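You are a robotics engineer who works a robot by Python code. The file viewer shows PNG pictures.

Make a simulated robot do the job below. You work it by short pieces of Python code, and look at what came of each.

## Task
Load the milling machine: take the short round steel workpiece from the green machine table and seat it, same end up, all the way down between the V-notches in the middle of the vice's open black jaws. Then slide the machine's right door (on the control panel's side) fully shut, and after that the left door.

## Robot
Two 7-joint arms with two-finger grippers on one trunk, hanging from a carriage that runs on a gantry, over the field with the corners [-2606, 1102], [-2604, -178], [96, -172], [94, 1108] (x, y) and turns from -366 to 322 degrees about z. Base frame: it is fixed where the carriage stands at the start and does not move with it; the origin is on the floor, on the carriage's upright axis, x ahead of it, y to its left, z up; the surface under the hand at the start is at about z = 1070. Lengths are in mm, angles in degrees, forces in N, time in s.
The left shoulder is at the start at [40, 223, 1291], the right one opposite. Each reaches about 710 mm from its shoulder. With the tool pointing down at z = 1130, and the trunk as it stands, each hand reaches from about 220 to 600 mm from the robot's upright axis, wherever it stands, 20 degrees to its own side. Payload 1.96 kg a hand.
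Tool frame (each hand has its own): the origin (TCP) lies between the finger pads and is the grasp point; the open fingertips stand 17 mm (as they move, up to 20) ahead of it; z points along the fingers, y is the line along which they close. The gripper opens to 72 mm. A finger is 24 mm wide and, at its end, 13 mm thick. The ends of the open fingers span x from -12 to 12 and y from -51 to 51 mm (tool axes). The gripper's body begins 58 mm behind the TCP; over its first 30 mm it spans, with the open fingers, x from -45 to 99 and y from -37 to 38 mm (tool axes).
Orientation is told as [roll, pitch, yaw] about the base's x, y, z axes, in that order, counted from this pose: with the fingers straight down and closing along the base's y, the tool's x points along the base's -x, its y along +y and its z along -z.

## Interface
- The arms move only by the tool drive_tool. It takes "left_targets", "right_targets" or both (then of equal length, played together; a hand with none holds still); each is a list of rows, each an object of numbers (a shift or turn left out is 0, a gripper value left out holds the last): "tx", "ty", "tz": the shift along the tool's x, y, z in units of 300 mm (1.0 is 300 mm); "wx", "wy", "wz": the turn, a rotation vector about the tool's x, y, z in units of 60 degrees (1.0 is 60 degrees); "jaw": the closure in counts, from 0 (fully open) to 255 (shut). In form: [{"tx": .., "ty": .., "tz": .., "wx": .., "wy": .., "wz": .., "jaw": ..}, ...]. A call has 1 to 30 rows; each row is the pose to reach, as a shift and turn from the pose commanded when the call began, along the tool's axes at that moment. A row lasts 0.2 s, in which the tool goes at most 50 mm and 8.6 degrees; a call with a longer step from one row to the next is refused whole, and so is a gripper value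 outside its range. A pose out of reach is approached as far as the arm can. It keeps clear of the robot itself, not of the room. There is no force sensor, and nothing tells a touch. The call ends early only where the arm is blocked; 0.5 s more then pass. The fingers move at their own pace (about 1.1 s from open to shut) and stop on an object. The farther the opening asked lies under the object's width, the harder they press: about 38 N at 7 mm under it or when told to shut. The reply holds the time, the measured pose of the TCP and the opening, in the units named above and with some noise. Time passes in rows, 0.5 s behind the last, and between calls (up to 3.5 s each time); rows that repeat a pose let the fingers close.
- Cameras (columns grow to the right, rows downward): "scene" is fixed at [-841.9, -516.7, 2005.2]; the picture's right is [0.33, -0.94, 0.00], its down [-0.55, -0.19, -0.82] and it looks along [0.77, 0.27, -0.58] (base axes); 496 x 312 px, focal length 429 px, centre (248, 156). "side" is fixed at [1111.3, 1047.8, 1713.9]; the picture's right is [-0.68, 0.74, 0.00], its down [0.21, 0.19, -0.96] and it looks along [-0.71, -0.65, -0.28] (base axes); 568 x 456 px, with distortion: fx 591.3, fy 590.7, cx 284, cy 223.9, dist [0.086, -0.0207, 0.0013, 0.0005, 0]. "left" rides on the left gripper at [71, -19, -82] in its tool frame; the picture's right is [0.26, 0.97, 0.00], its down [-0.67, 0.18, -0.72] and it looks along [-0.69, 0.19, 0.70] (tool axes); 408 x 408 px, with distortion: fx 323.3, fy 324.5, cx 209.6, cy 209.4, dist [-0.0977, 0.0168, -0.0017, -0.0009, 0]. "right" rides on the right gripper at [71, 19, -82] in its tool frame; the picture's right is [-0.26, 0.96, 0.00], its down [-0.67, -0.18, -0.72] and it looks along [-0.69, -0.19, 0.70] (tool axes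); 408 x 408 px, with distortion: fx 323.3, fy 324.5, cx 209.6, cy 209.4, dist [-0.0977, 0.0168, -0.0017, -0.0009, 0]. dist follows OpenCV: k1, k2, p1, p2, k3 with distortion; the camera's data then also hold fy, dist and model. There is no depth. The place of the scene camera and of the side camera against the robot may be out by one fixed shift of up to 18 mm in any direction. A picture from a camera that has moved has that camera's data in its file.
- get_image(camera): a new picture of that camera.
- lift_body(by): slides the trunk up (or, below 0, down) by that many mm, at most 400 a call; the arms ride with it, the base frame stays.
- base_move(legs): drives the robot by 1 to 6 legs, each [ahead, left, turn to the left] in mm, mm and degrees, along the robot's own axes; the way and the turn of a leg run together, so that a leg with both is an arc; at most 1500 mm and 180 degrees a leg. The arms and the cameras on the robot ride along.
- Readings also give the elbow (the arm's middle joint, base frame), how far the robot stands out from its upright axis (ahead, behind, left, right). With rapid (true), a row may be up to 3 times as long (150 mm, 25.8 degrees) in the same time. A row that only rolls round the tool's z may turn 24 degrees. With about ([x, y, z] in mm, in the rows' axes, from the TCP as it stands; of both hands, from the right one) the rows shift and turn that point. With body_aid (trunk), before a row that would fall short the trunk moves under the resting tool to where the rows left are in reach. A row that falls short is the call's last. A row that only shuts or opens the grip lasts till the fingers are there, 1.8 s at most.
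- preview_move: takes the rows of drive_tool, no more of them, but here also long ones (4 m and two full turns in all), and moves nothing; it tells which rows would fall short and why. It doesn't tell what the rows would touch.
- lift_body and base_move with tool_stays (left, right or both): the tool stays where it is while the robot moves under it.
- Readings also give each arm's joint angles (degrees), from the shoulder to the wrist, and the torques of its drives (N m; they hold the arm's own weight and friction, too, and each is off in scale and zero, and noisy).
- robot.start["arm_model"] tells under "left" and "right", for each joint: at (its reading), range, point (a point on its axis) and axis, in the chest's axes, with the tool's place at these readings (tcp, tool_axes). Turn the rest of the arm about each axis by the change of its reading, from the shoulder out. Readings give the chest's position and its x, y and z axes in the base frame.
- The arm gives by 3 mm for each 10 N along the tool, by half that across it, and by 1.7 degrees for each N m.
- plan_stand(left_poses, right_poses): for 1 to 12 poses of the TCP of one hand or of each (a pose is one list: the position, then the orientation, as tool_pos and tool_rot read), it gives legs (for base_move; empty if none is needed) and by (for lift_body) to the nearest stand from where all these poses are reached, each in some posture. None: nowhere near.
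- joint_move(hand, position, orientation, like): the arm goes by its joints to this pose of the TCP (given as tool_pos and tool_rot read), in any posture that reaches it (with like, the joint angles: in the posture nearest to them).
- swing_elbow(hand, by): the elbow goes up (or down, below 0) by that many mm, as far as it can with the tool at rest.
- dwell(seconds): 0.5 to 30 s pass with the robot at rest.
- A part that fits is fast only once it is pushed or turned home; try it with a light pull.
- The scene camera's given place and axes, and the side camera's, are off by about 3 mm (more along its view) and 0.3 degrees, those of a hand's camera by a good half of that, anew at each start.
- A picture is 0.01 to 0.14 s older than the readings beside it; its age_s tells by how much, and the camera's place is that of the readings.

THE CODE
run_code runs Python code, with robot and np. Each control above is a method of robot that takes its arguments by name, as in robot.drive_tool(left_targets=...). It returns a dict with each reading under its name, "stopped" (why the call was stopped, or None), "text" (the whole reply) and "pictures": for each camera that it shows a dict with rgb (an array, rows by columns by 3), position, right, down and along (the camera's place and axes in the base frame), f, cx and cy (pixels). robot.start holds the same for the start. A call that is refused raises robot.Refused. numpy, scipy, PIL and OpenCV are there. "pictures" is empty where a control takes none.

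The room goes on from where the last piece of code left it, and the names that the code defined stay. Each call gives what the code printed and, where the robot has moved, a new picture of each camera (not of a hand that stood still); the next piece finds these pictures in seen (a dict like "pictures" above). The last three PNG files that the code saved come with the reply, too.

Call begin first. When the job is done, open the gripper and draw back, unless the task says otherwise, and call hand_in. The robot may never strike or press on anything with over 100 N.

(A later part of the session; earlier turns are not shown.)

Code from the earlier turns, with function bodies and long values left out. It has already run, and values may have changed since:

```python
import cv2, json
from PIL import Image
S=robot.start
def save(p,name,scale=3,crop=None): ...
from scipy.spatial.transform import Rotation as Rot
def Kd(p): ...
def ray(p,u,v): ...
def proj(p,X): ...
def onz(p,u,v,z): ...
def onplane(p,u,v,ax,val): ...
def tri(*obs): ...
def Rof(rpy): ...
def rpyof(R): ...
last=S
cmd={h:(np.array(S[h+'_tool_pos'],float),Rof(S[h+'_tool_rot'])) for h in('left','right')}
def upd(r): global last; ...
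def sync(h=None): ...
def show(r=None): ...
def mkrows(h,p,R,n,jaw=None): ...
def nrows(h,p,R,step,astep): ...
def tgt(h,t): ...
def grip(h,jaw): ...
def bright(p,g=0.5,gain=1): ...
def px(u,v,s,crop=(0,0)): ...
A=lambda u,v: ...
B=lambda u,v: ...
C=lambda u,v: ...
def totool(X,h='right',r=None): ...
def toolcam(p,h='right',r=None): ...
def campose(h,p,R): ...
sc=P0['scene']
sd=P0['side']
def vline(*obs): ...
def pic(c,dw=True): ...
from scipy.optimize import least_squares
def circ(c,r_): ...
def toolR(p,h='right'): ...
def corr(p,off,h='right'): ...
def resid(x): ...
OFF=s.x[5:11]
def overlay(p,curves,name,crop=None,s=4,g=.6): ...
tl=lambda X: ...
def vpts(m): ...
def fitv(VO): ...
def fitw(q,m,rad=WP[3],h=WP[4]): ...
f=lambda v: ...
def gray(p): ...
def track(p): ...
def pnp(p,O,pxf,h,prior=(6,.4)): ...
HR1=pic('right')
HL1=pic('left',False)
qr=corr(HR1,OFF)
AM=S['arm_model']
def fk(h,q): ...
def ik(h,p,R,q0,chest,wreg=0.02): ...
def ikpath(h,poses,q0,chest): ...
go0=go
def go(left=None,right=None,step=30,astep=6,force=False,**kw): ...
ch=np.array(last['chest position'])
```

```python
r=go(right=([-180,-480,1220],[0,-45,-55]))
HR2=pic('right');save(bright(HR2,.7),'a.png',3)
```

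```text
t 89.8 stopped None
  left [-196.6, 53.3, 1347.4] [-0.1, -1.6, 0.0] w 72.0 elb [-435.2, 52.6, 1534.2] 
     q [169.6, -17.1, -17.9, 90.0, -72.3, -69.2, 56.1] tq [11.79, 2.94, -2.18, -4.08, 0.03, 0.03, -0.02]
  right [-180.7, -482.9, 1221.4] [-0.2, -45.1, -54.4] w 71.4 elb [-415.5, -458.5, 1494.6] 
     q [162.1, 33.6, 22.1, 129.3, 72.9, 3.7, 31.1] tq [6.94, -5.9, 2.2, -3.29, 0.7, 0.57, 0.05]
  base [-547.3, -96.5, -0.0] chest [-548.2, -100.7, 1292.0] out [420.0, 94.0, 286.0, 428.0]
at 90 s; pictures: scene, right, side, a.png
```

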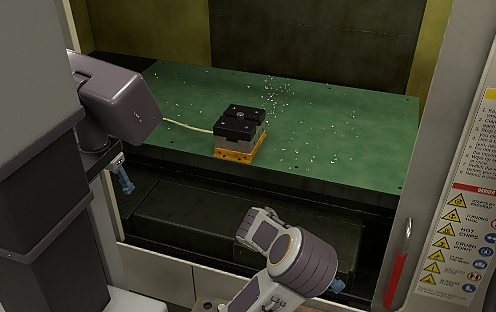

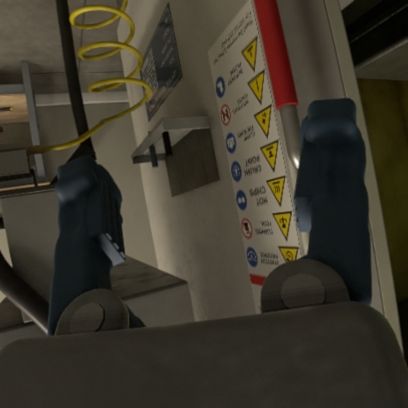

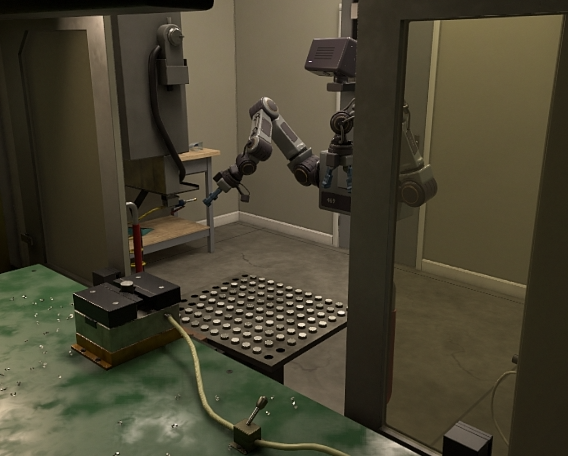

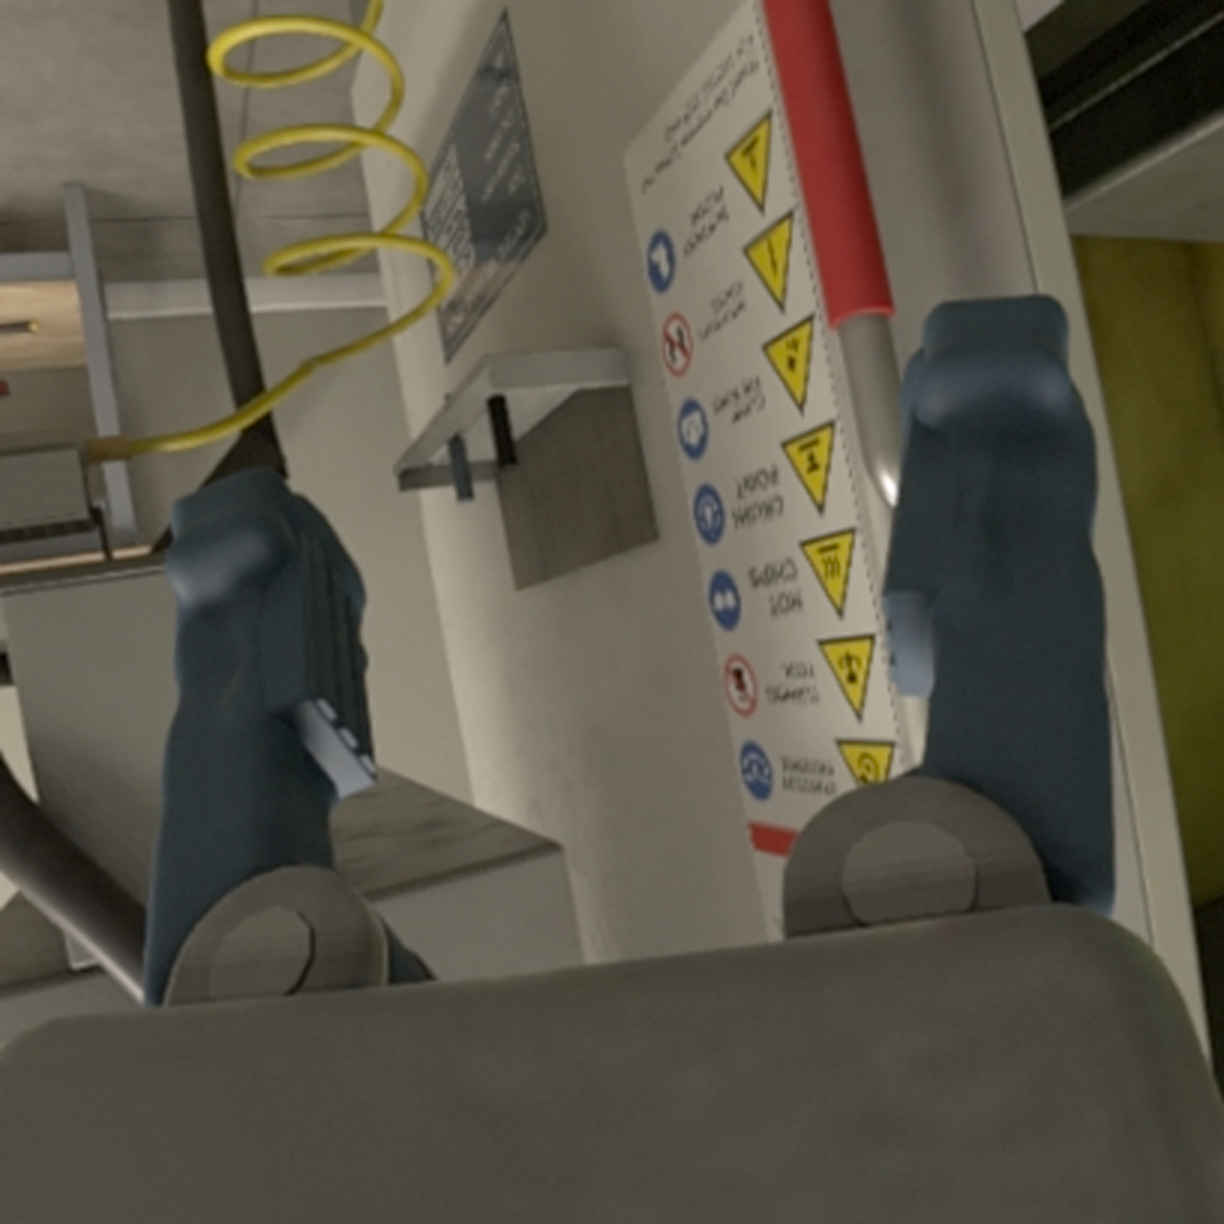

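```python
q2=corr(HR2,OFF)
print('R red top',tri((qr,*px(98,683,3)),(q2,*px(862,316,3))))
X,_=tri((qr,*px(98,683,3)),(q2,*px(862,316,3)))
d=np.linalg.norm(X-q2['position']);print('dia',d*np.linalg.norm(ray(q2,*px(830,320,3))[1]-ray(q2,*px(893,310,3))[1]))
print('panel corner on wall',onplane(q2,*px(562,846,3),0,45))
print('panel edge',[onz(q2,*px(330,905,3),z) for z in [onplane(q2,*px(562,846,3),0,45)[2]]])
print('sticker edge',onplane(q2,*px(765,20,3),0,45),onplane(q2,*px(900,720,3),0,45))
print('door edge',vline((q2,*px(975,10,3)),(q2,*px(1152,930,3)),(qr,*px(333,355,3)),(qr,*px(295,480,3))), vline((q2,*px(1018,10,3)),(q2,*px(1195,930,3)),(qr,*px(352,370,3)),(qr,*px(316,495,3))))
print('pendant hose',tri((q2,*px(70,880,3)),(sd,*px(440,400,2.5))))
```

```text
R red top (array([  10.48, -652.14, 1132.38]), array([0.51, 0.51]))
dia 22.51085671640792
panel corner on wall [   45.   -1197.55  1401.79]
panel edge [array([ -156.66, -1211.84,  1401.79])]
sticker edge [  45.   -712.19  973.34] [  45.   -715.05 1287.14]
door edge [  63.18 -617.6 ] [  85.35 -616.55]
pendant hose (array([-293.21, -828.81, 1293.95]), array([9.54, 9.54]))
at 90 s; pictures: none, as the robot has not moved
```

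```python
ch=np.array([-530,-170,1290.])
ikpath('right',[([10,y,1090],[0,-90,0]) for y in(-652,-500,-350,-250)],[30,35,-30,60,0,0,0],ch)
print()
ikpath('right',[([x,-652,1090],[0,-90,0]) for x in(10,-40,-90)],[30,35,-30,60,0,0,0],ch)
print()
ch=np.array([-530,100,1290.])
ikpath('left',[([10,y,1090],[0,-90,0]) for y in(378,300,200,100,40)],[20,10,0,80,0,0,0],ch)
ikpath('left',[([x,378,1090],[0,-90,0]) for x in(10,-50,-100)],[20,10,0,80,0,0,0],ch)
```

```text
[10, -652, 1090] [0, -90, 0] err 0.0 [ 93  33 -28  59 -63  55 -28] elbow [-278. -546. 1278.]
[10, -500, 1090] [0, -90, 0] err 0.0 [102  14 -22  88 -65  71 -45] elbow [-240. -466. 1318.]
[10, -350, 1090] [0, -90, 0] err 0.0 [103  12   9  96 -47  78 -58] elbow [-234. -440. 1321.]
[10, -250, 1090] [0, -90, 0] err 0.0 [ 94   9  33  90 -35  81 -68] elbow [-229. -418. 1284.]

[10, -652, 1090] [0, -90, 0] err 0.0 [ 93  33 -28  59 -63  55 -28] elbow [-278. -546. 1278.]
[-40, -652, 1090] [0, -90, 0] err 0.0 [ 98  52  -9  72 -75  35 -61] elbow [-329. -600. 1286.]
[-90, -652, 1090] [0, -90, 0] err 0.0 [104  71   3  86 -72  18 -82] elbow [-398. -638. 1284.]

[10, 378, 1090] [0, -90, 0] err 0.0 [108  -4 -16  99  -9  81   8] elbow [-234.  313. 1347.]
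[10, 300, 1090] [0, -90, 0] err 0.0 [110   2   6 101   1  80  -5] elbow [-236.  329. 1353.]
[10, 200, 1090] [0, -90, 0] err 0.0 [102   5  32  95  12  82 -20] elbow [-230.  332. 1320.]
[10, 100, 1090] [0, -90, 0] err 0.0 [ 91  -3  49  80  19  81 -30] elbow [-231.  286. 1276.]
[10, 40, 1090] [0, -90, 0] err 0.0 [ 85 -12  54  66  13  79 -42] elbow [-242.  247. 1250.]
[10, 378, 1090] [0, -90, 0] err 0.0 [108  -4 -16  99  -9  81   8] elbow [-234.  313. 1347.]
[-50, 378, 1090] [0, -90, 0] err 0.0 [110  -7 -18 114  -9  93  10] elbow [-237.  299. 1352.]
[-100, 378, 1090] [0, -90, 0] err 0.0 [109  -8 -18 124  -7 104  13] elbow [-236.  294. 1349.]
at 90 s; pictures: none, as the robot has not moved
```

```python
r=upd(robot.base_move(legs=[[10,-68,0]]));sync();show()
r=go(right=([-120,-600,1150],[0,-70,-20]))
r=go(right=([-70,-652,1090],[0,-90,0]))
HR3=pic('right');save(bright(HR3,.7),'a.png',3)
```

```text
t 91.5 stopped None
  left [-185.8, -15.6, 1346.9] [-0.1, -1.6, -0.1] w 72.0 elb [-424.9, -13.9, 1532.3] 
     q [169.6, -17.1, -17.9, 90.0, -72.2, -69.2, 56.1] tq [12.11, 2.91, -2.31, -4.2, 0.02, 0.0, -0.04]
  right [-172.5, -550.6, 1221.9] [-0.2, -45.0, -54.4] w 71.4 elb [-402.7, -528.1, 1496.0] 
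     q [162.1, 33.5, 22.1, 129.3, 72.9, 3.7, 31.0] tq [7.07, -5.61, 2.1, -3.65, 0.75, 0.56, 0.02]
  base [-535.4, -168.5, 0.1] chest [-537.5, -167.0, 1289.9] out [420.0, 94.0, 286.0, 428.0]
t 93.8 stopped None
  left [-185.8, -15.7, 1346.9] [-0.1, -1.6, -0.1] w 72.0 elb [-425.6, -12.9, 1531.5] 
     q [169.7, -16.9, -17.8, 89.8, -72.3, -69.5, 56.3] tq [11.84, 2.7, -2.17, -4.67, 0.0, -0.01, -0.01]
  right [-118.5, -600.1, 1150.3] [-0.1, -69.9, -20.1] w 71.4 elb [-431.6, -609.4, 1419.6] 
     q [162.3, 53.8, -27.2, 127.5, -19.7, 49.4, -57.7] tq [6.01, -8.99, 3.05, -1.89, -1.32, 0.52, 0.02]
  base [-535.4, -168.7, 0.1] chest [-537.4, -168.4, 1291.2] out [454.0, 94.0, 286.0, 510.0]
t 95.5 stopped None
  left [-185.8, -15.7, 1346.9] [-0.1, -1.6, -0.1] w 72.0 elb [-425.6, -12.9, 1531.5] 
     q [169.7, -16.9, -17.7, 89.7, -72.3, -69.5, 56.4] tq [11.31, 3.35, -2.34, -4.35, 0.0, -0.03, 0.01]
  right [-69.1, -652.2, 1090.2] [-104.1, -89.7, 104.1] w 71.4 elb [-387.4, -627.1, 1280.8] 
     q [98.1, 67.3, 10.3, 79.9, -67.4, 18.9, -76.9] tq [7.54, -3.36, 2.83, -2.95, -2.04, 0.2, 0.05]
  base [-535.4, -168.6, 0.1] chest [-537.4, -168.3, 1290.9] out [489.0, 94.0, 286.0, 558.0]
at 96 s; pictures: scene, right, left, side, a.png
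```

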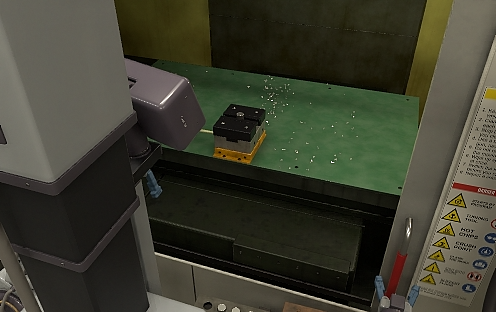

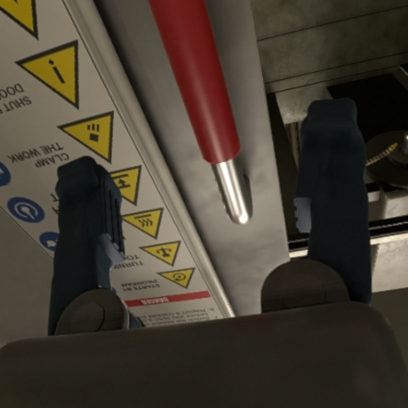

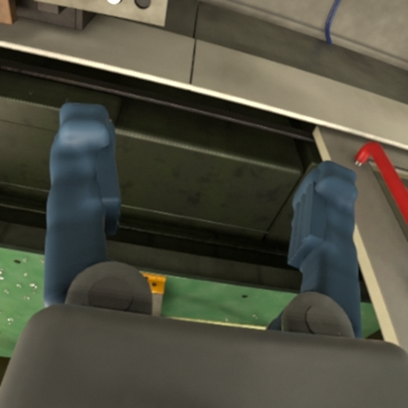

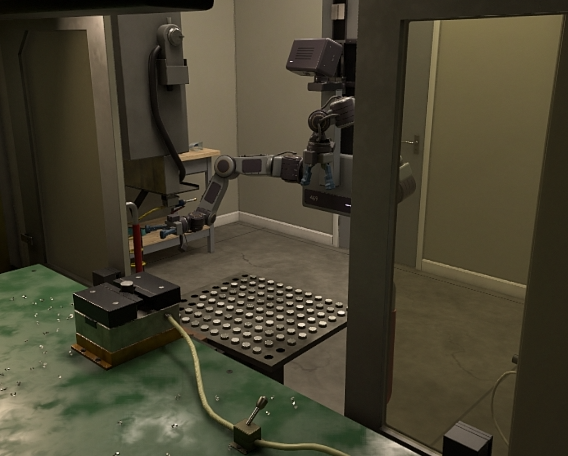

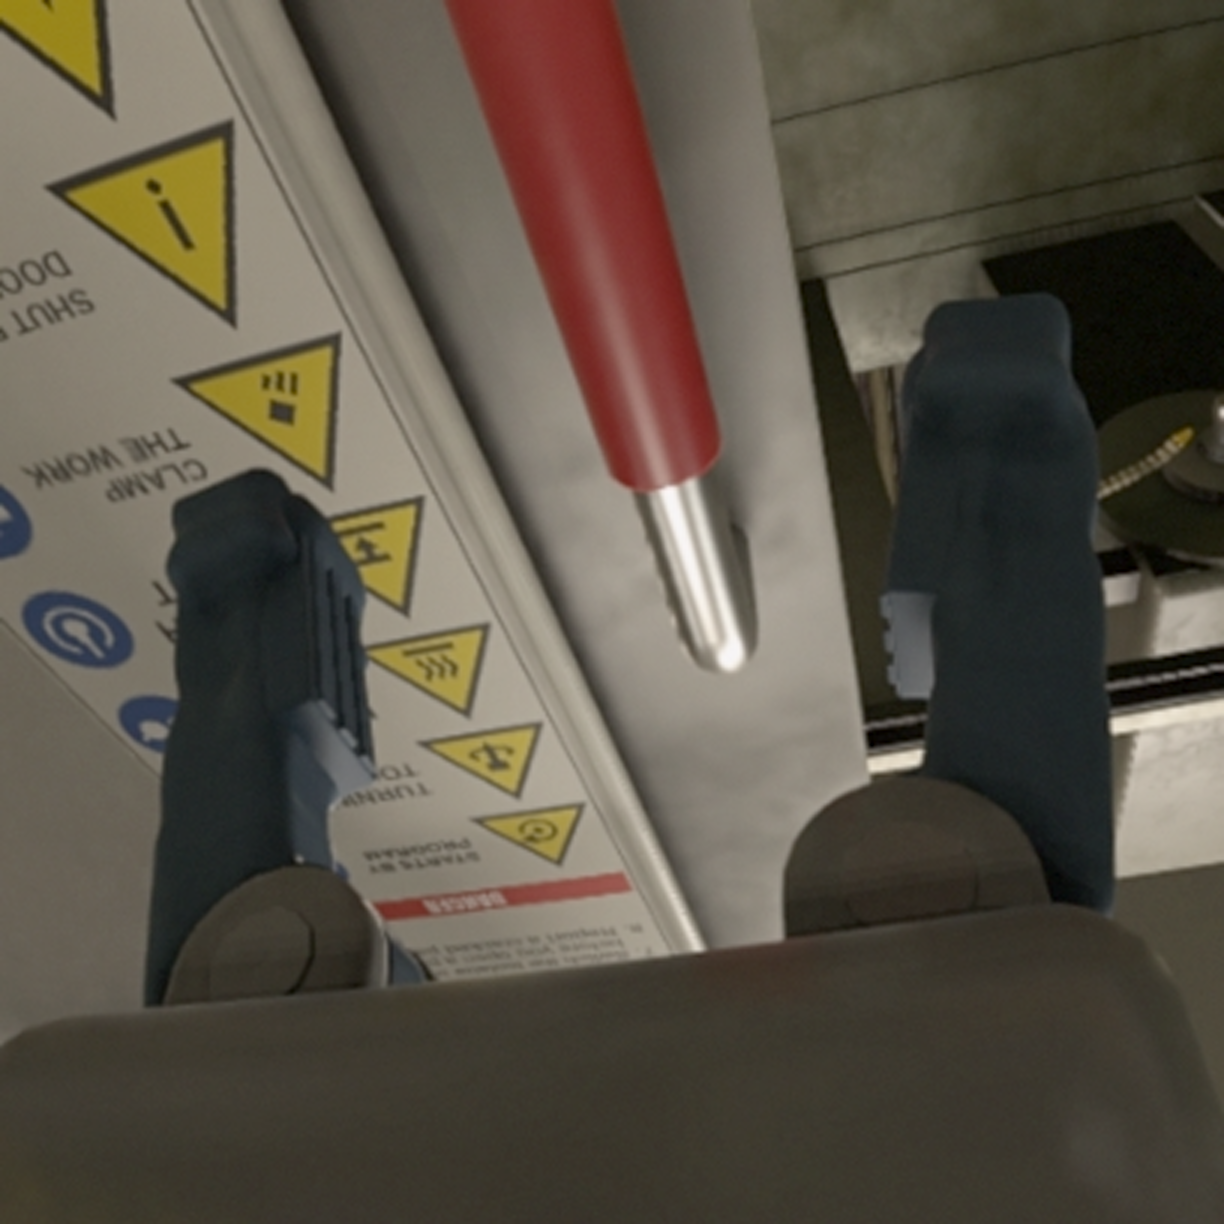

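```python
q3=corr(HR3,OFF)
print('R red top',tri((qr,*px(98,683,3)),(q2,*px(862,316,3)),(q3,*px(665,452,3))))
print(vline((q2,*px(862,316,3)),(q2,*px(798,5,3)),(q3,*px(665,452,3)),(q3,*px(531,5,3)),(qr,*px(98,683,3)),(qr,*px(190,460,3))))
a,b=ray(q3,*px(447,2,3))[1],ray(q3,*px(617,2,3))[1]
aa=np.arctan2(a[1],a[0]);bb=np.arctan2(b[1],b[0]);print('bearing',np.degrees([aa,bb]),q3['position'],'dist for r=11.3',11.3/np.sin((bb-aa)/2))
print('frame edge',vline((q2,*px(765,20,3)),(q2,*px(900,720,3)),(q3,*px(190,0,3)),(q3,*px(665,950,3))))
for q_,pts in((qr,[(450,303),(1220,79)]),(HL1,[(2,148),(1150,437)])):
    a,b=[onz(q_,*px(*p_,3),806) for p_ in pts];print(a,b,np.degrees(np.arctan2(b[0]-a[0],b[1]-a[1])))
HL2=seen['left'];save(bright(HL2,.7),'a.png',3)
```

```text
R red top (array([  11.01, -653.07, 1132.07]), array([0.38, 0.72, 0.46]))
[  12.13 -653.68]
bearing [-12.15  -3.76] [-150.31 -630.8  1020.39] dist for r=11.3 154.58851028036895
frame edge [  50.91 -720.83]
[  48.94 -514.6   806.  ] [ 44.22   0.74 806.  ] -0.5253366010697753
[  50.46 -300.44  806.  ] [ 51.51 545.92 806.  ] 0.07137160415703553
at 96 s; pictures: a.png
```

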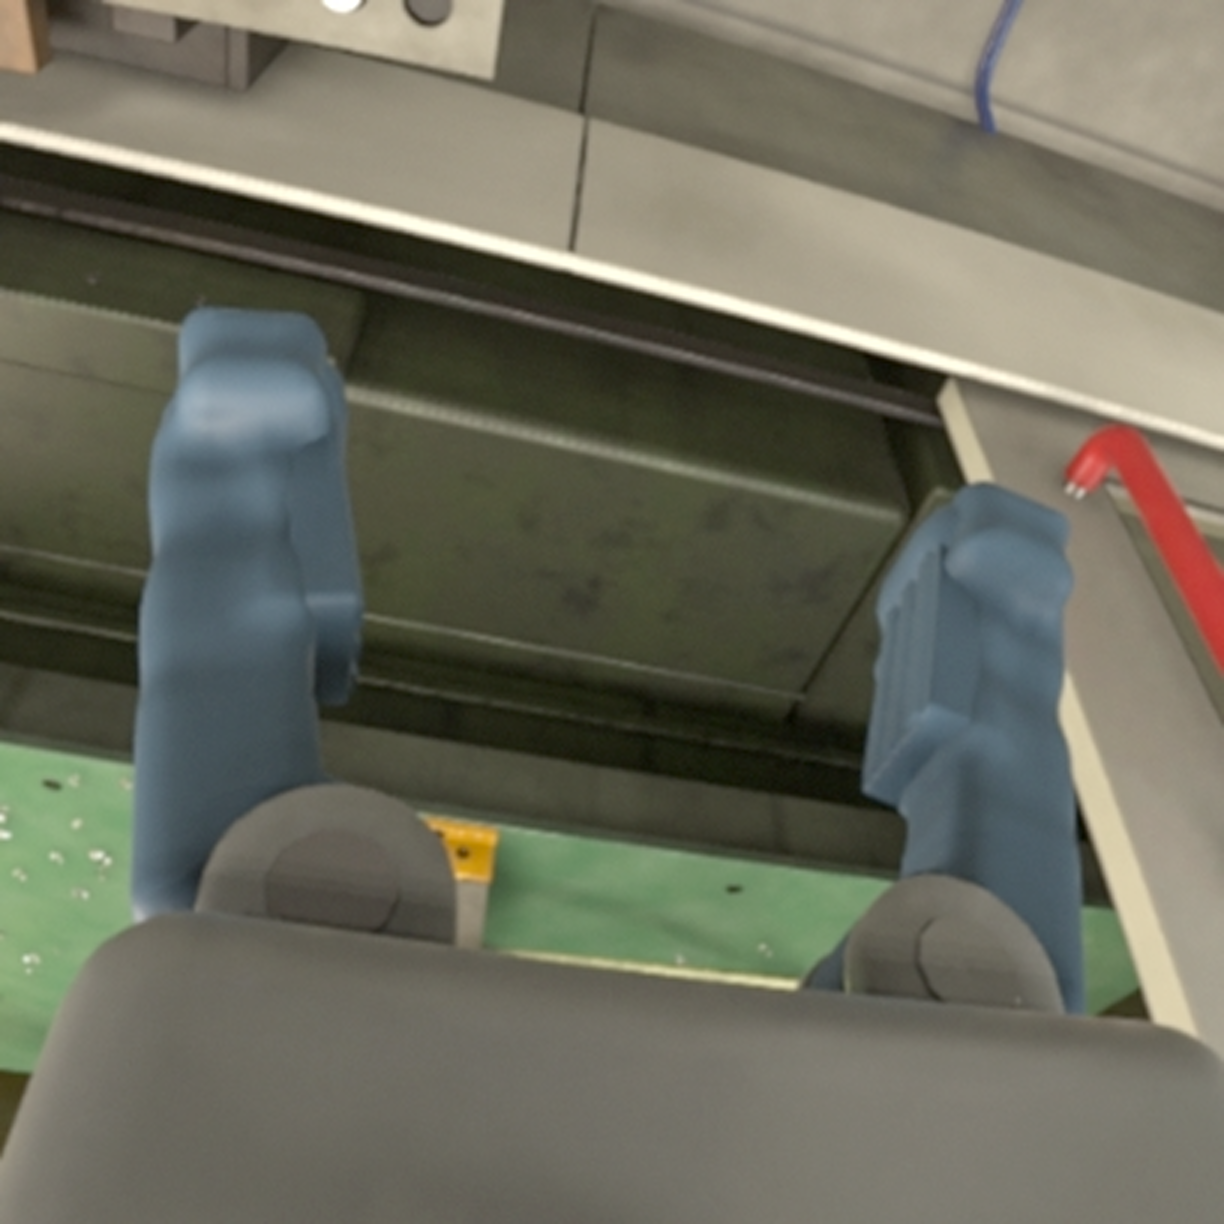

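```python
r=grip('right',50)
r=go(right=([-25,-653.3,1090],[0,-90,0]),step=15,quiet=True)
r=go(right=([13,-653.3,1090],[0,-90,0]),step=10,quiet=True)
pa=pic('right');show();tq0=np.array(last['right_joint torques'])
r=grip('right',255)
pb=pic('right');show()
Image.fromarray(np.hstack([cv2.resize(bright(p,.6),None,fx=1.7,fy=1.7,interpolation=cv2.INTER_CUBIC) for p in (pa,pb)])).save('a.png')
go0(right=([13,-250,1090],[0,-90,0]),preview=True)
go0(right=([13,-30,1090],[0,-90,0]),preview=True)
```

```text
right width 57.3 None
t 99.7 stopped None
  left [-185.7, -15.7, 1346.9] [-0.1, -1.6, -0.1] w 72.0 elb [-425.6, -12.9, 1531.5] 
     q [169.7, -16.8, -17.7, 89.7, -72.3, -69.5, 56.4] tq [12.0, 2.8, -2.33, -4.41, 0.01, -0.03, -0.05]
  right [16.2, -653.3, 1090.8] [-105.1, -89.7, 105.0] w 57.3 elb [-337.6, -598.0, 1256.0] 
     q [86.5, 53.9, 20.9, 55.9, -56.2, 21.1, -57.8] tq [11.24, -0.78, 2.05, -3.93, -1.65, 0.52, 0.04]
  base [-535.4, -168.7, 0.1] chest [-537.4, -168.3, 1290.9] out [574.0, 94.0, 286.0, 563.0]
right width 17.7 None
t 101.3 stopped None
  left [-185.6, -16.0, 1346.9] [-0.1, -1.6, -0.1] w 72.0 elb [-425.6, -12.9, 1531.5] 
     q [169.7, -16.8, -17.7, 89.7, -72.3, -69.5, 56.4] tq [11.92, 2.68, -2.36, -4.13, 0.03, -0.01, -0.01]
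  right [15.6, -654.9, 1090.2] [-104.4, -89.8, 104.2] w 17.7 elb [-336.8, -595.9, 1255.2] 
     q [86.3, 53.9, 21.0, 55.7, -56.1, 21.1, -57.6] tq [10.92, -1.72, 2.52, -3.94, -2.36, 0.13, 0.02]
  base [-535.4, -168.7, 0.1] chest [-537.3, -168.7, 1290.9] out [574.0, 94.0, 286.0, 564.0]
every row is in reach
right hand would fall short: row 21 (row 21: joint 2 at its end (1 is at the shoulder); short by 20.0 mm and 0.0 degrees; the last pose is in reach with the trunk moved by -150.0 mm; with body_aid the robot looks for a place from which the rows are in reach)
at 101 s; pictures: scene, right, side, a.png
```

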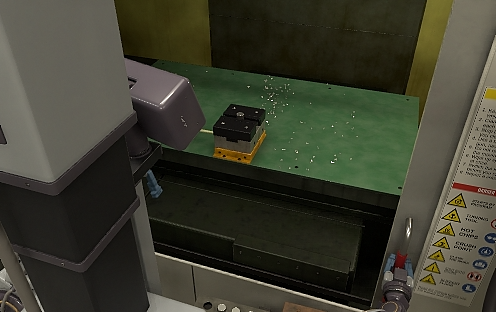

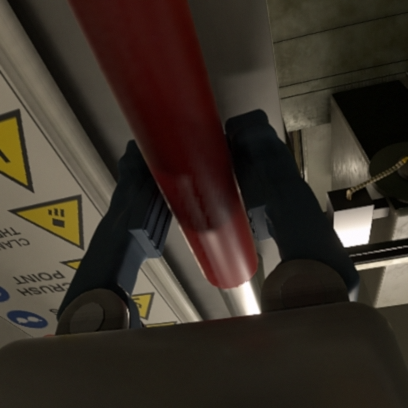

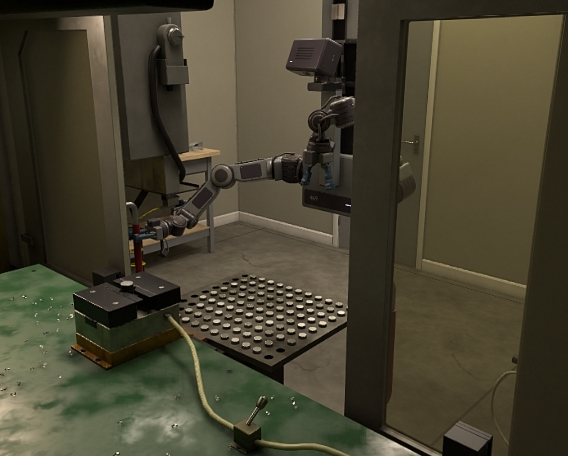

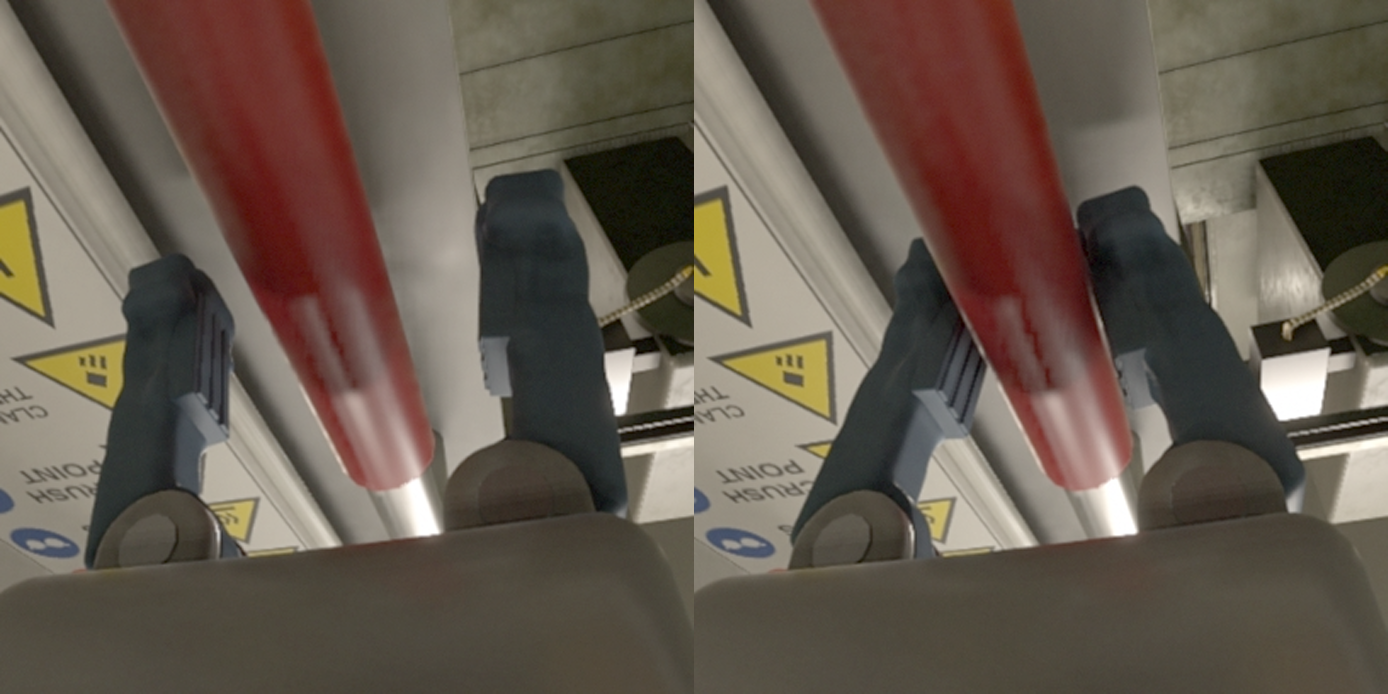

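```python
def dev(h):
    p=np.array(last[h+'_tool_pos'])-cmd[h][0];w=Rot.from_matrix(Rof(last[h+'_tool_rot'])@cmd[h][1].T).as_rotvec(degrees=True)
    return p,w
def force(h,tq0):
    p,R,pts,ax=fk(h,last[h+'_joint angles'])
    J=np.array([np.cross(a,(p-c)/1000) for a,c in zip(ax,pts)])
    wt=1/np.array([.7,.7,.4,.4,.15,.15,.1])
    return np.linalg.lstsq(J*wt[:,None],(np.array(last[h+'_joint torques'])-tq0)*wt,rcond=None)[0]
def rep(h,tq0):
    print('cmd',cmd[h][0],'dev',*dev(h),'w',last[h+'_width'],'F',force(h,tq0).round(0),'tq',last[h+'_joint torques'],last['stopped'])
rep('right',tq0)
for y in(-643,-628,-610):
    r=go(right=[13,y,1090],step=5,quiet=True);rep('right',tq0)
```

```text
cmd [  13.  -653.3 1090. ] dev [ 2.6 -1.6  0.2] [-0.19 -0.05 -0.2 ] w 17.7 F [-2.  3.  2.] tq [10.92, -1.72, 2.52, -3.94, -2.36, 0.13, 0.02] None
!! right err 7.816648898345127 None t: 102.4
left_tool_pos: [-186.1, -18.1, 1348.1]
left_tool_rot: [-0.2, -1.6, -0.1]
left_width: 72.0
left_joint angles: [169.7, -16.8, -17.7, 89.7, -72.3, -69.5, 56.4]
left_joint torques: [11.88, 2.3, -2.26, -4.29, 0.01, 0.05, -0.03]
left_elbow: [-425.6, -12.9, 1531.5]
right_tool_pos: [16.5, -649.6, 1092.3]
right_tool_rot: [-100.0, -89.7, 99.5]
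right_width: 17.7
right_joint angles: [87.5, 53.8, 20.5
cmd [  13. -643. 1090.] dev [ 3.5 -6.6  2.3] [-0.3  -0.05 -0.5 ] w 17.7 F [-4. 12.  0.] tq [10.86, -5.77, 2.75, -0.99, -3.11, -1.27, -0.08] None
!! right err 6.843244844370269 None t: 103.5
left_tool_pos: [-186.3, -17.9, 1348.0]
left_tool_rot: [-0.2, -1.6, -0.1]
left_width: 72.0
left_joint angles: [169.7, -16.8, -17.7, 89.7, -72.3, -69.6, 56.4]
left_joint torques: [12.1, 2.42, -2.33, -4.04, 0.04, 0.03, -0.02]
left_elbow: [-425.6, -12.9, 1531.5]
right_tool_pos: [16.1, -634.1, 1089.9]
right_tool_rot: [-97.4, -89.7, 96.9]
right_width: 17.7
right_joint angles: [89.6, 53.6, 19.8,
cmd [  13. -628. 1090.] dev [ 3.1 -6.1 -0.1] [-0.3  -0.04 -0.5 ] w 17.7 F [-3. 13.  3.] tq [12.14, -6.5, 4.03, -0.85, -3.55, -1.39, -0.08] None
!! right err 7.286288492778722 None t: 104.8
left_tool_pos: [-186.3, -18.2, 1348.0]
left_tool_rot: [-0.2, -1.6, -0.1]
left_width: 72.0
left_joint angles: [169.7, -16.9, -17.7, 89.7, -72.3, -69.5, 56.4]
left_joint torques: [11.96, 2.32, -2.36, -4.18, 0.02, 0.0, -0.01]
left_elbow: [-425.6, -12.9, 1531.5]
right_tool_pos: [15.2, -616.9, 1090.8]
right_tool_rot: [-89.1, -89.7, 88.4]
right_width: 17.7
right_joint angles: [91.4, 53.0, 19.3,
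cmd [  13. -610. 1090.] dev [ 2.2 -6.9  0.8] [-0.3   0.01 -0.7 ] w 17.7 F [-5. 15.  3.] tq [12.1, -7.35, 4.16, -0.26, -3.7, -1.65, -0.13] None
at 105 s; pictures: scene, right, side
```

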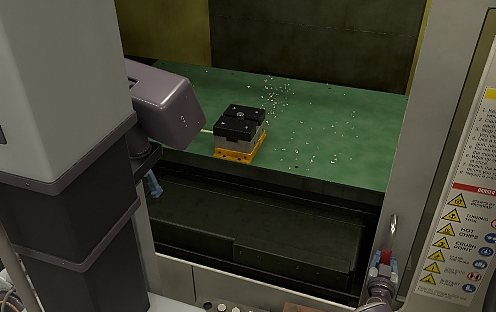

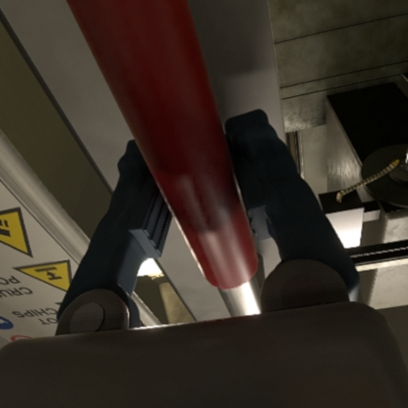

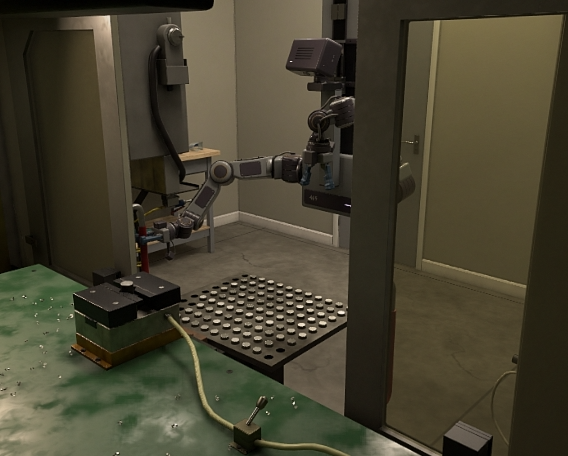

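```python
import io,contextlib
def slide(h,p,step,tq):
    with contextlib.redirect_stdout(io.StringIO()):
        r=go(**{h:p},step=step,quiet=True)
    rep(h,tq);return dev(h)[0]
for y in(-520,-430,-340,-250):
    d=slide('right',[14,y,1090],12,tq0)
    if np.linalg.norm(d)>12 or last['stopped']: break
show()
```

```text
cmd [  14. -520. 1090.] dev [ 1.1 -5.2  0.5] [-0.46 -0.2  -1.  ] w 17.7 F [-1. 14. -3.] tq [10.34, -6.7, 3.69, 0.47, -1.66, -1.96, 0.11] None
cmd [  14. -430. 1090.] dev [ 1.1 -5.   0.8] [-0.36 -0.34 -0.9 ] w 17.7 F [ 2. 17. -7.] tq [9.75, -6.99, 3.88, 1.73, -0.28, -2.47, 0.11] None
cmd [  14. -340. 1090.] dev [ 1.8 -6.2  2.3] [-0.32 -0.25 -1.  ] w 17.7 F [ 1. 16. -3.] tq [11.2, -7.43, 4.59, 0.17, -0.95, -2.21, -0.01] None
cmd [  14. -250. 1090.] dev [ 1.3 -5.5  1.9] [-0.22 -0.2  -0.8 ] w 17.7 F [ 6. 17. -9.] tq [9.49, -6.6, 3.81, 0.39, -0.09, -2.22, 0.02] None
t 113.4 stopped None
  left [-185.5, -17.6, 1347.1] [-0.1, -1.6, -0.1] w 72.0 elb [-421.8, -12.3, 1531.2] 
     q [169.6, -17.0, -17.9, 89.9, -72.4, -69.3, 56.3] tq [11.71, 3.07, -2.4, -4.41, -0.02, -0.03, -0.01]
  right [15.3, -255.5, 1091.9] [-132.2, -89.7, 131.4] w 17.7 elb [-242.2, -434.3, 1244.7] 
     q [84.2, 13.5, 41.2, 83.4, -53.0, 73.0, -92.8] tq [9.49, -6.6, 3.81, 0.39, -0.09, -2.22, 0.02]
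  base [-535.4, -168.6, 0.2] chest [-536.7, -168.3, 1290.4] out [574.0, 94.0, 285.0, 338.0]
at 113 s; pictures: scene, right, side
```

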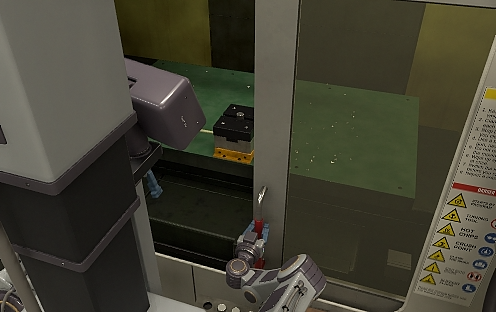

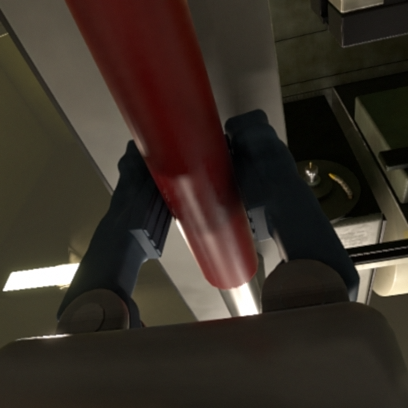

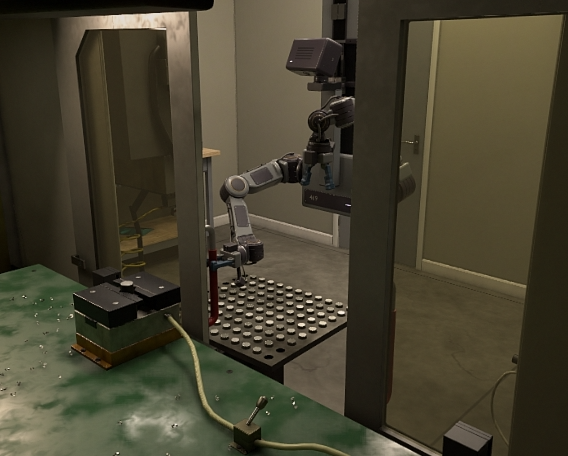

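```python
slide('right',[14,-255,1090],5,tq0)
r=grip('right',50)
p_before=np.array(last['right_tool_pos']);print(p_before)
r=upd(robot.base_move(legs=[[0,280,0]],tool_stays='right'));show();print(r['text'][-300:])
sync()
```

```text
cmd [  14. -255. 1090.] dev [ 1.4 -0.5  1.9] [-0.07 -0.07 -0.5 ] w 17.6 F [ 3.  8. -7.] tq [10.08, -2.44, 2.19, -0.95, -0.45, -0.74, 0.07] None
right width 57.0 None
[  15.  -256.5 1088.5]
t 121.2 stopped None
  left [-186.5, 265.9, 1347.4] [0.0, -1.6, 0.2] w 72.0 elb [-422.8, 269.7, 1533.3] 
     q [169.7, -17.1, -17.9, 89.9, -72.3, -69.3, 56.1] tq [11.89, 2.25, -2.22, -4.31, 0.02, -0.02, -0.02]
  right [16.6, -253.6, 1089.1] [-124.8, -89.7, 125.2] w 57.0 elb [-312.2, -295.2, 1277.9] 
     q [93.7, 47.7, 20.0, 80.7, -58.3, 37.8, -76.3] tq [11.47, -1.54, 2.87, -2.9, -1.8, 0.11, 0.05]
  base [-538.0, 107.3, 0.1] chest [-537.9, 111.8, 1291.1] out [574.0, 94.0, 286.0, 479.0]
1.8, 0.11, 0.05]
right_elbow: [-312.2, -295.2, 1277.9]
trunk travel left (down, up): [-614.0, 226.0]
robot x, y, heading: [-538.0, 107.3, 0.1]
stands out: [574.0, 94.0, 286.0, 479.0]
chest position: [-537.9, 111.8, 1291.1]
chest axes: [[1.0, 0.0036, 0.0], [-0.0036, 1.0, -0.0002], [0.0, 0.0002, 1.0]]
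at 121 s; pictures: scene, right, left, side
```

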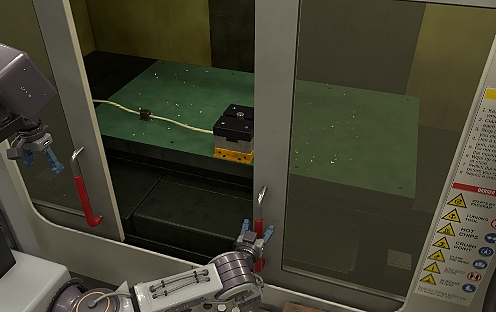

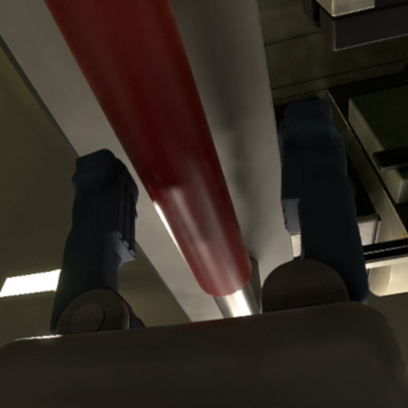

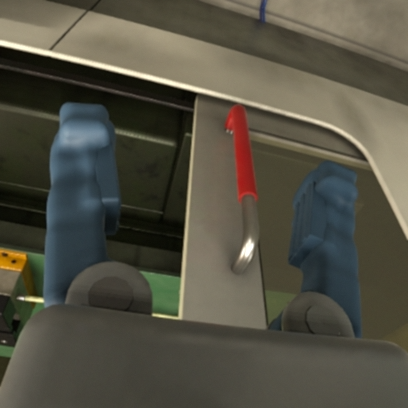

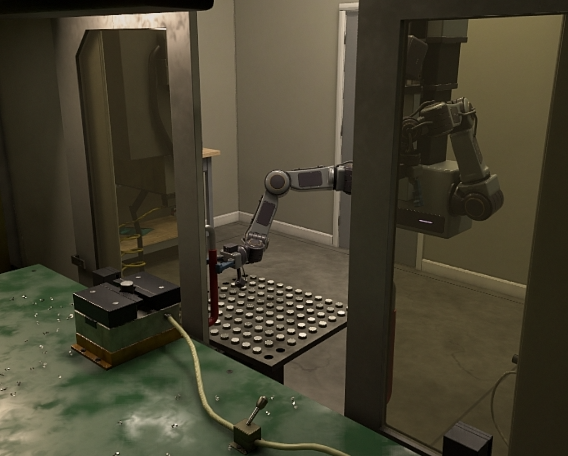

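```python
HL3=seen['left']
r=go(right=([15,-256.5,1089.5],[0,-90,0]),quiet=True)
upd(robot.dwell(seconds=.5));tq1=np.array(last['right_joint torques'])
r=grip('right',255);rep('right',tq1)
go0(right=[15,30,1089.5],preview=True)
for y in[-200,-150,-120,-100]+list(range(-88,-39,12)):
    d=slide('right',[15,y,1089.5],10 if y<-110 else 4,tq1)
    if d[1]<-10 or last['stopped']: break
```

```text
right width 17.3 None
cmd [  15.  -256.5 1089.5] dev [0.7 0.8 0. ] [ 0.  -0.  -0.2] w 17.3 F [0. 1. 0.] tq [11.52, -2.57, 3.29, -2.25, -1.93, -0.02, 0.04] None
every row is in reach
cmd [  15.  -200.  1089.5] dev [ 1.9 -2.9 -0.2] [-0.  -0.  -0.7] w 17.0 F [ 2. 12. -0.] tq [12.36, -7.09, 5.09, 0.3, -1.97, -1.92, 0.12] None
cmd [  15.  -150.  1089.5] dev [ 0.6 -4.3  0. ] [-0.17 -0.25 -0.6 ] w 17.0 F [-1. 12.  2.] tq [12.31, -7.13, 5.37, 0.23, -2.16, -2.0, 0.09] None
cmd [  15.  -120.  1089.5] dev [ 0.2 -5.5 -0.9] [-0.  -0.  -0.7] w 17.0 F [-0. 13.  3.] tq [14.0, -7.03, 6.01, 0.36, -2.19, -2.23, 0.08] None
cmd [  15.  -100.  1089.5] dev [ 1.4 -5.7  0.2] [-0.08 -0.07 -0.7 ] w 17.0 F [ 2. 15.  1.] tq [14.15, -7.71, 6.21, 0.72, -1.82, -2.61, 0.05] None
cmd [  15.   -88.  1089.5] dev [ 1.6 -4.7 -1.5] [-0.13 -0.15 -0.5 ] w 17.0 F [-0. 15.  1.] tq [12.93, -7.91, 5.66, 0.59, -1.92, -2.53, 0.05] None
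cmd [  15.   -76.  1089.5] dev [ 1.  -5.4  0.2] [-0.  -0.  -0.7] w 17.0 F [ 1. 15.  2.] tq [14.01, -7.96, 6.24, 0.84, -1.83, -2.51, 0.04] None
cmd [  15.   -64.  1089.5] dev [ 1.1 -5.   0.1] [-0.17 -0.11 -0.6 ] w 17.0 F [ 0. 13. -1.] tq [12.54, -7.04, 5.38, 1.11, -1.36, -2.2, 0.09] None
cmd [  15.   -52.  1089.5] dev [ 1.3 -5.7  0.2] [-0.  -0.  -0.7] w 17.0 F [ 1. 17.  3.] tq [14.24, -9.45, 6.75, 0.73, -2.05, -2.84, 0.0] None
cmd [  15.   -40.  1089.5] dev [  1.4 -17.6   0.2] [-0.09 -0.04 -0.9 ] w 17.0 F [ 3. 37.  2.] tq [14.72, -19.51, 10.65, 4.97, -1.74, -6.32, -0.12] None
at 135 s; pictures: scene, right, left, side
```

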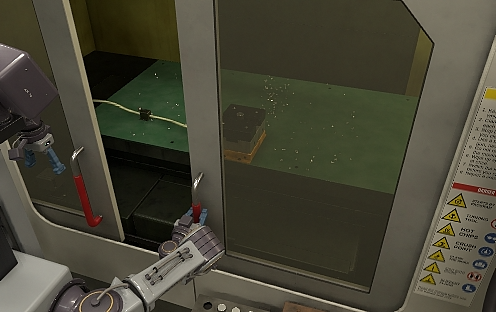

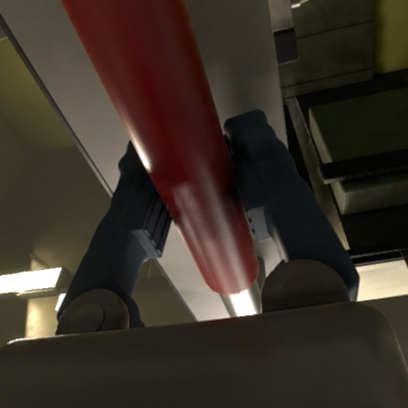

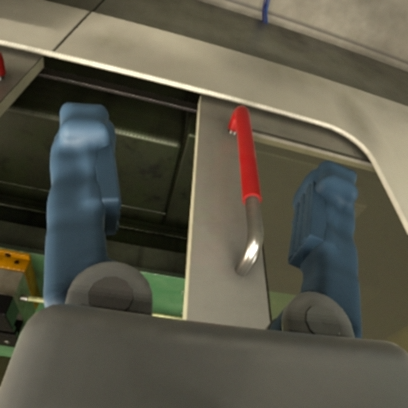

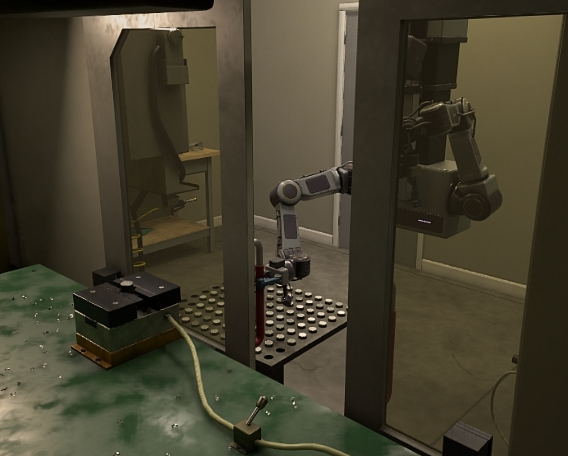

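```python
slide('right',[15,-54,1089.5],4,tq1)
HL4=pic('left')
save(bright(HL4,.7),'a.png',8,(0,0,150,150))
s_=robot.get_image(camera='scene')['pictures']['scene']
save(bright(s_,.7),'b.png',3)
```

```text
cmd [  15.   -54.  1089.5] dev [ 1.5 -3.7  0.2] [-0.09 -0.03 -0.7 ] w 17.0 F [ 1. 14. -1.] tq [12.93, -7.33, 5.29, 0.86, -1.44, -2.25, 0.08] None
at 136 s; pictures: scene, right, left, side, a.png, b.png
```

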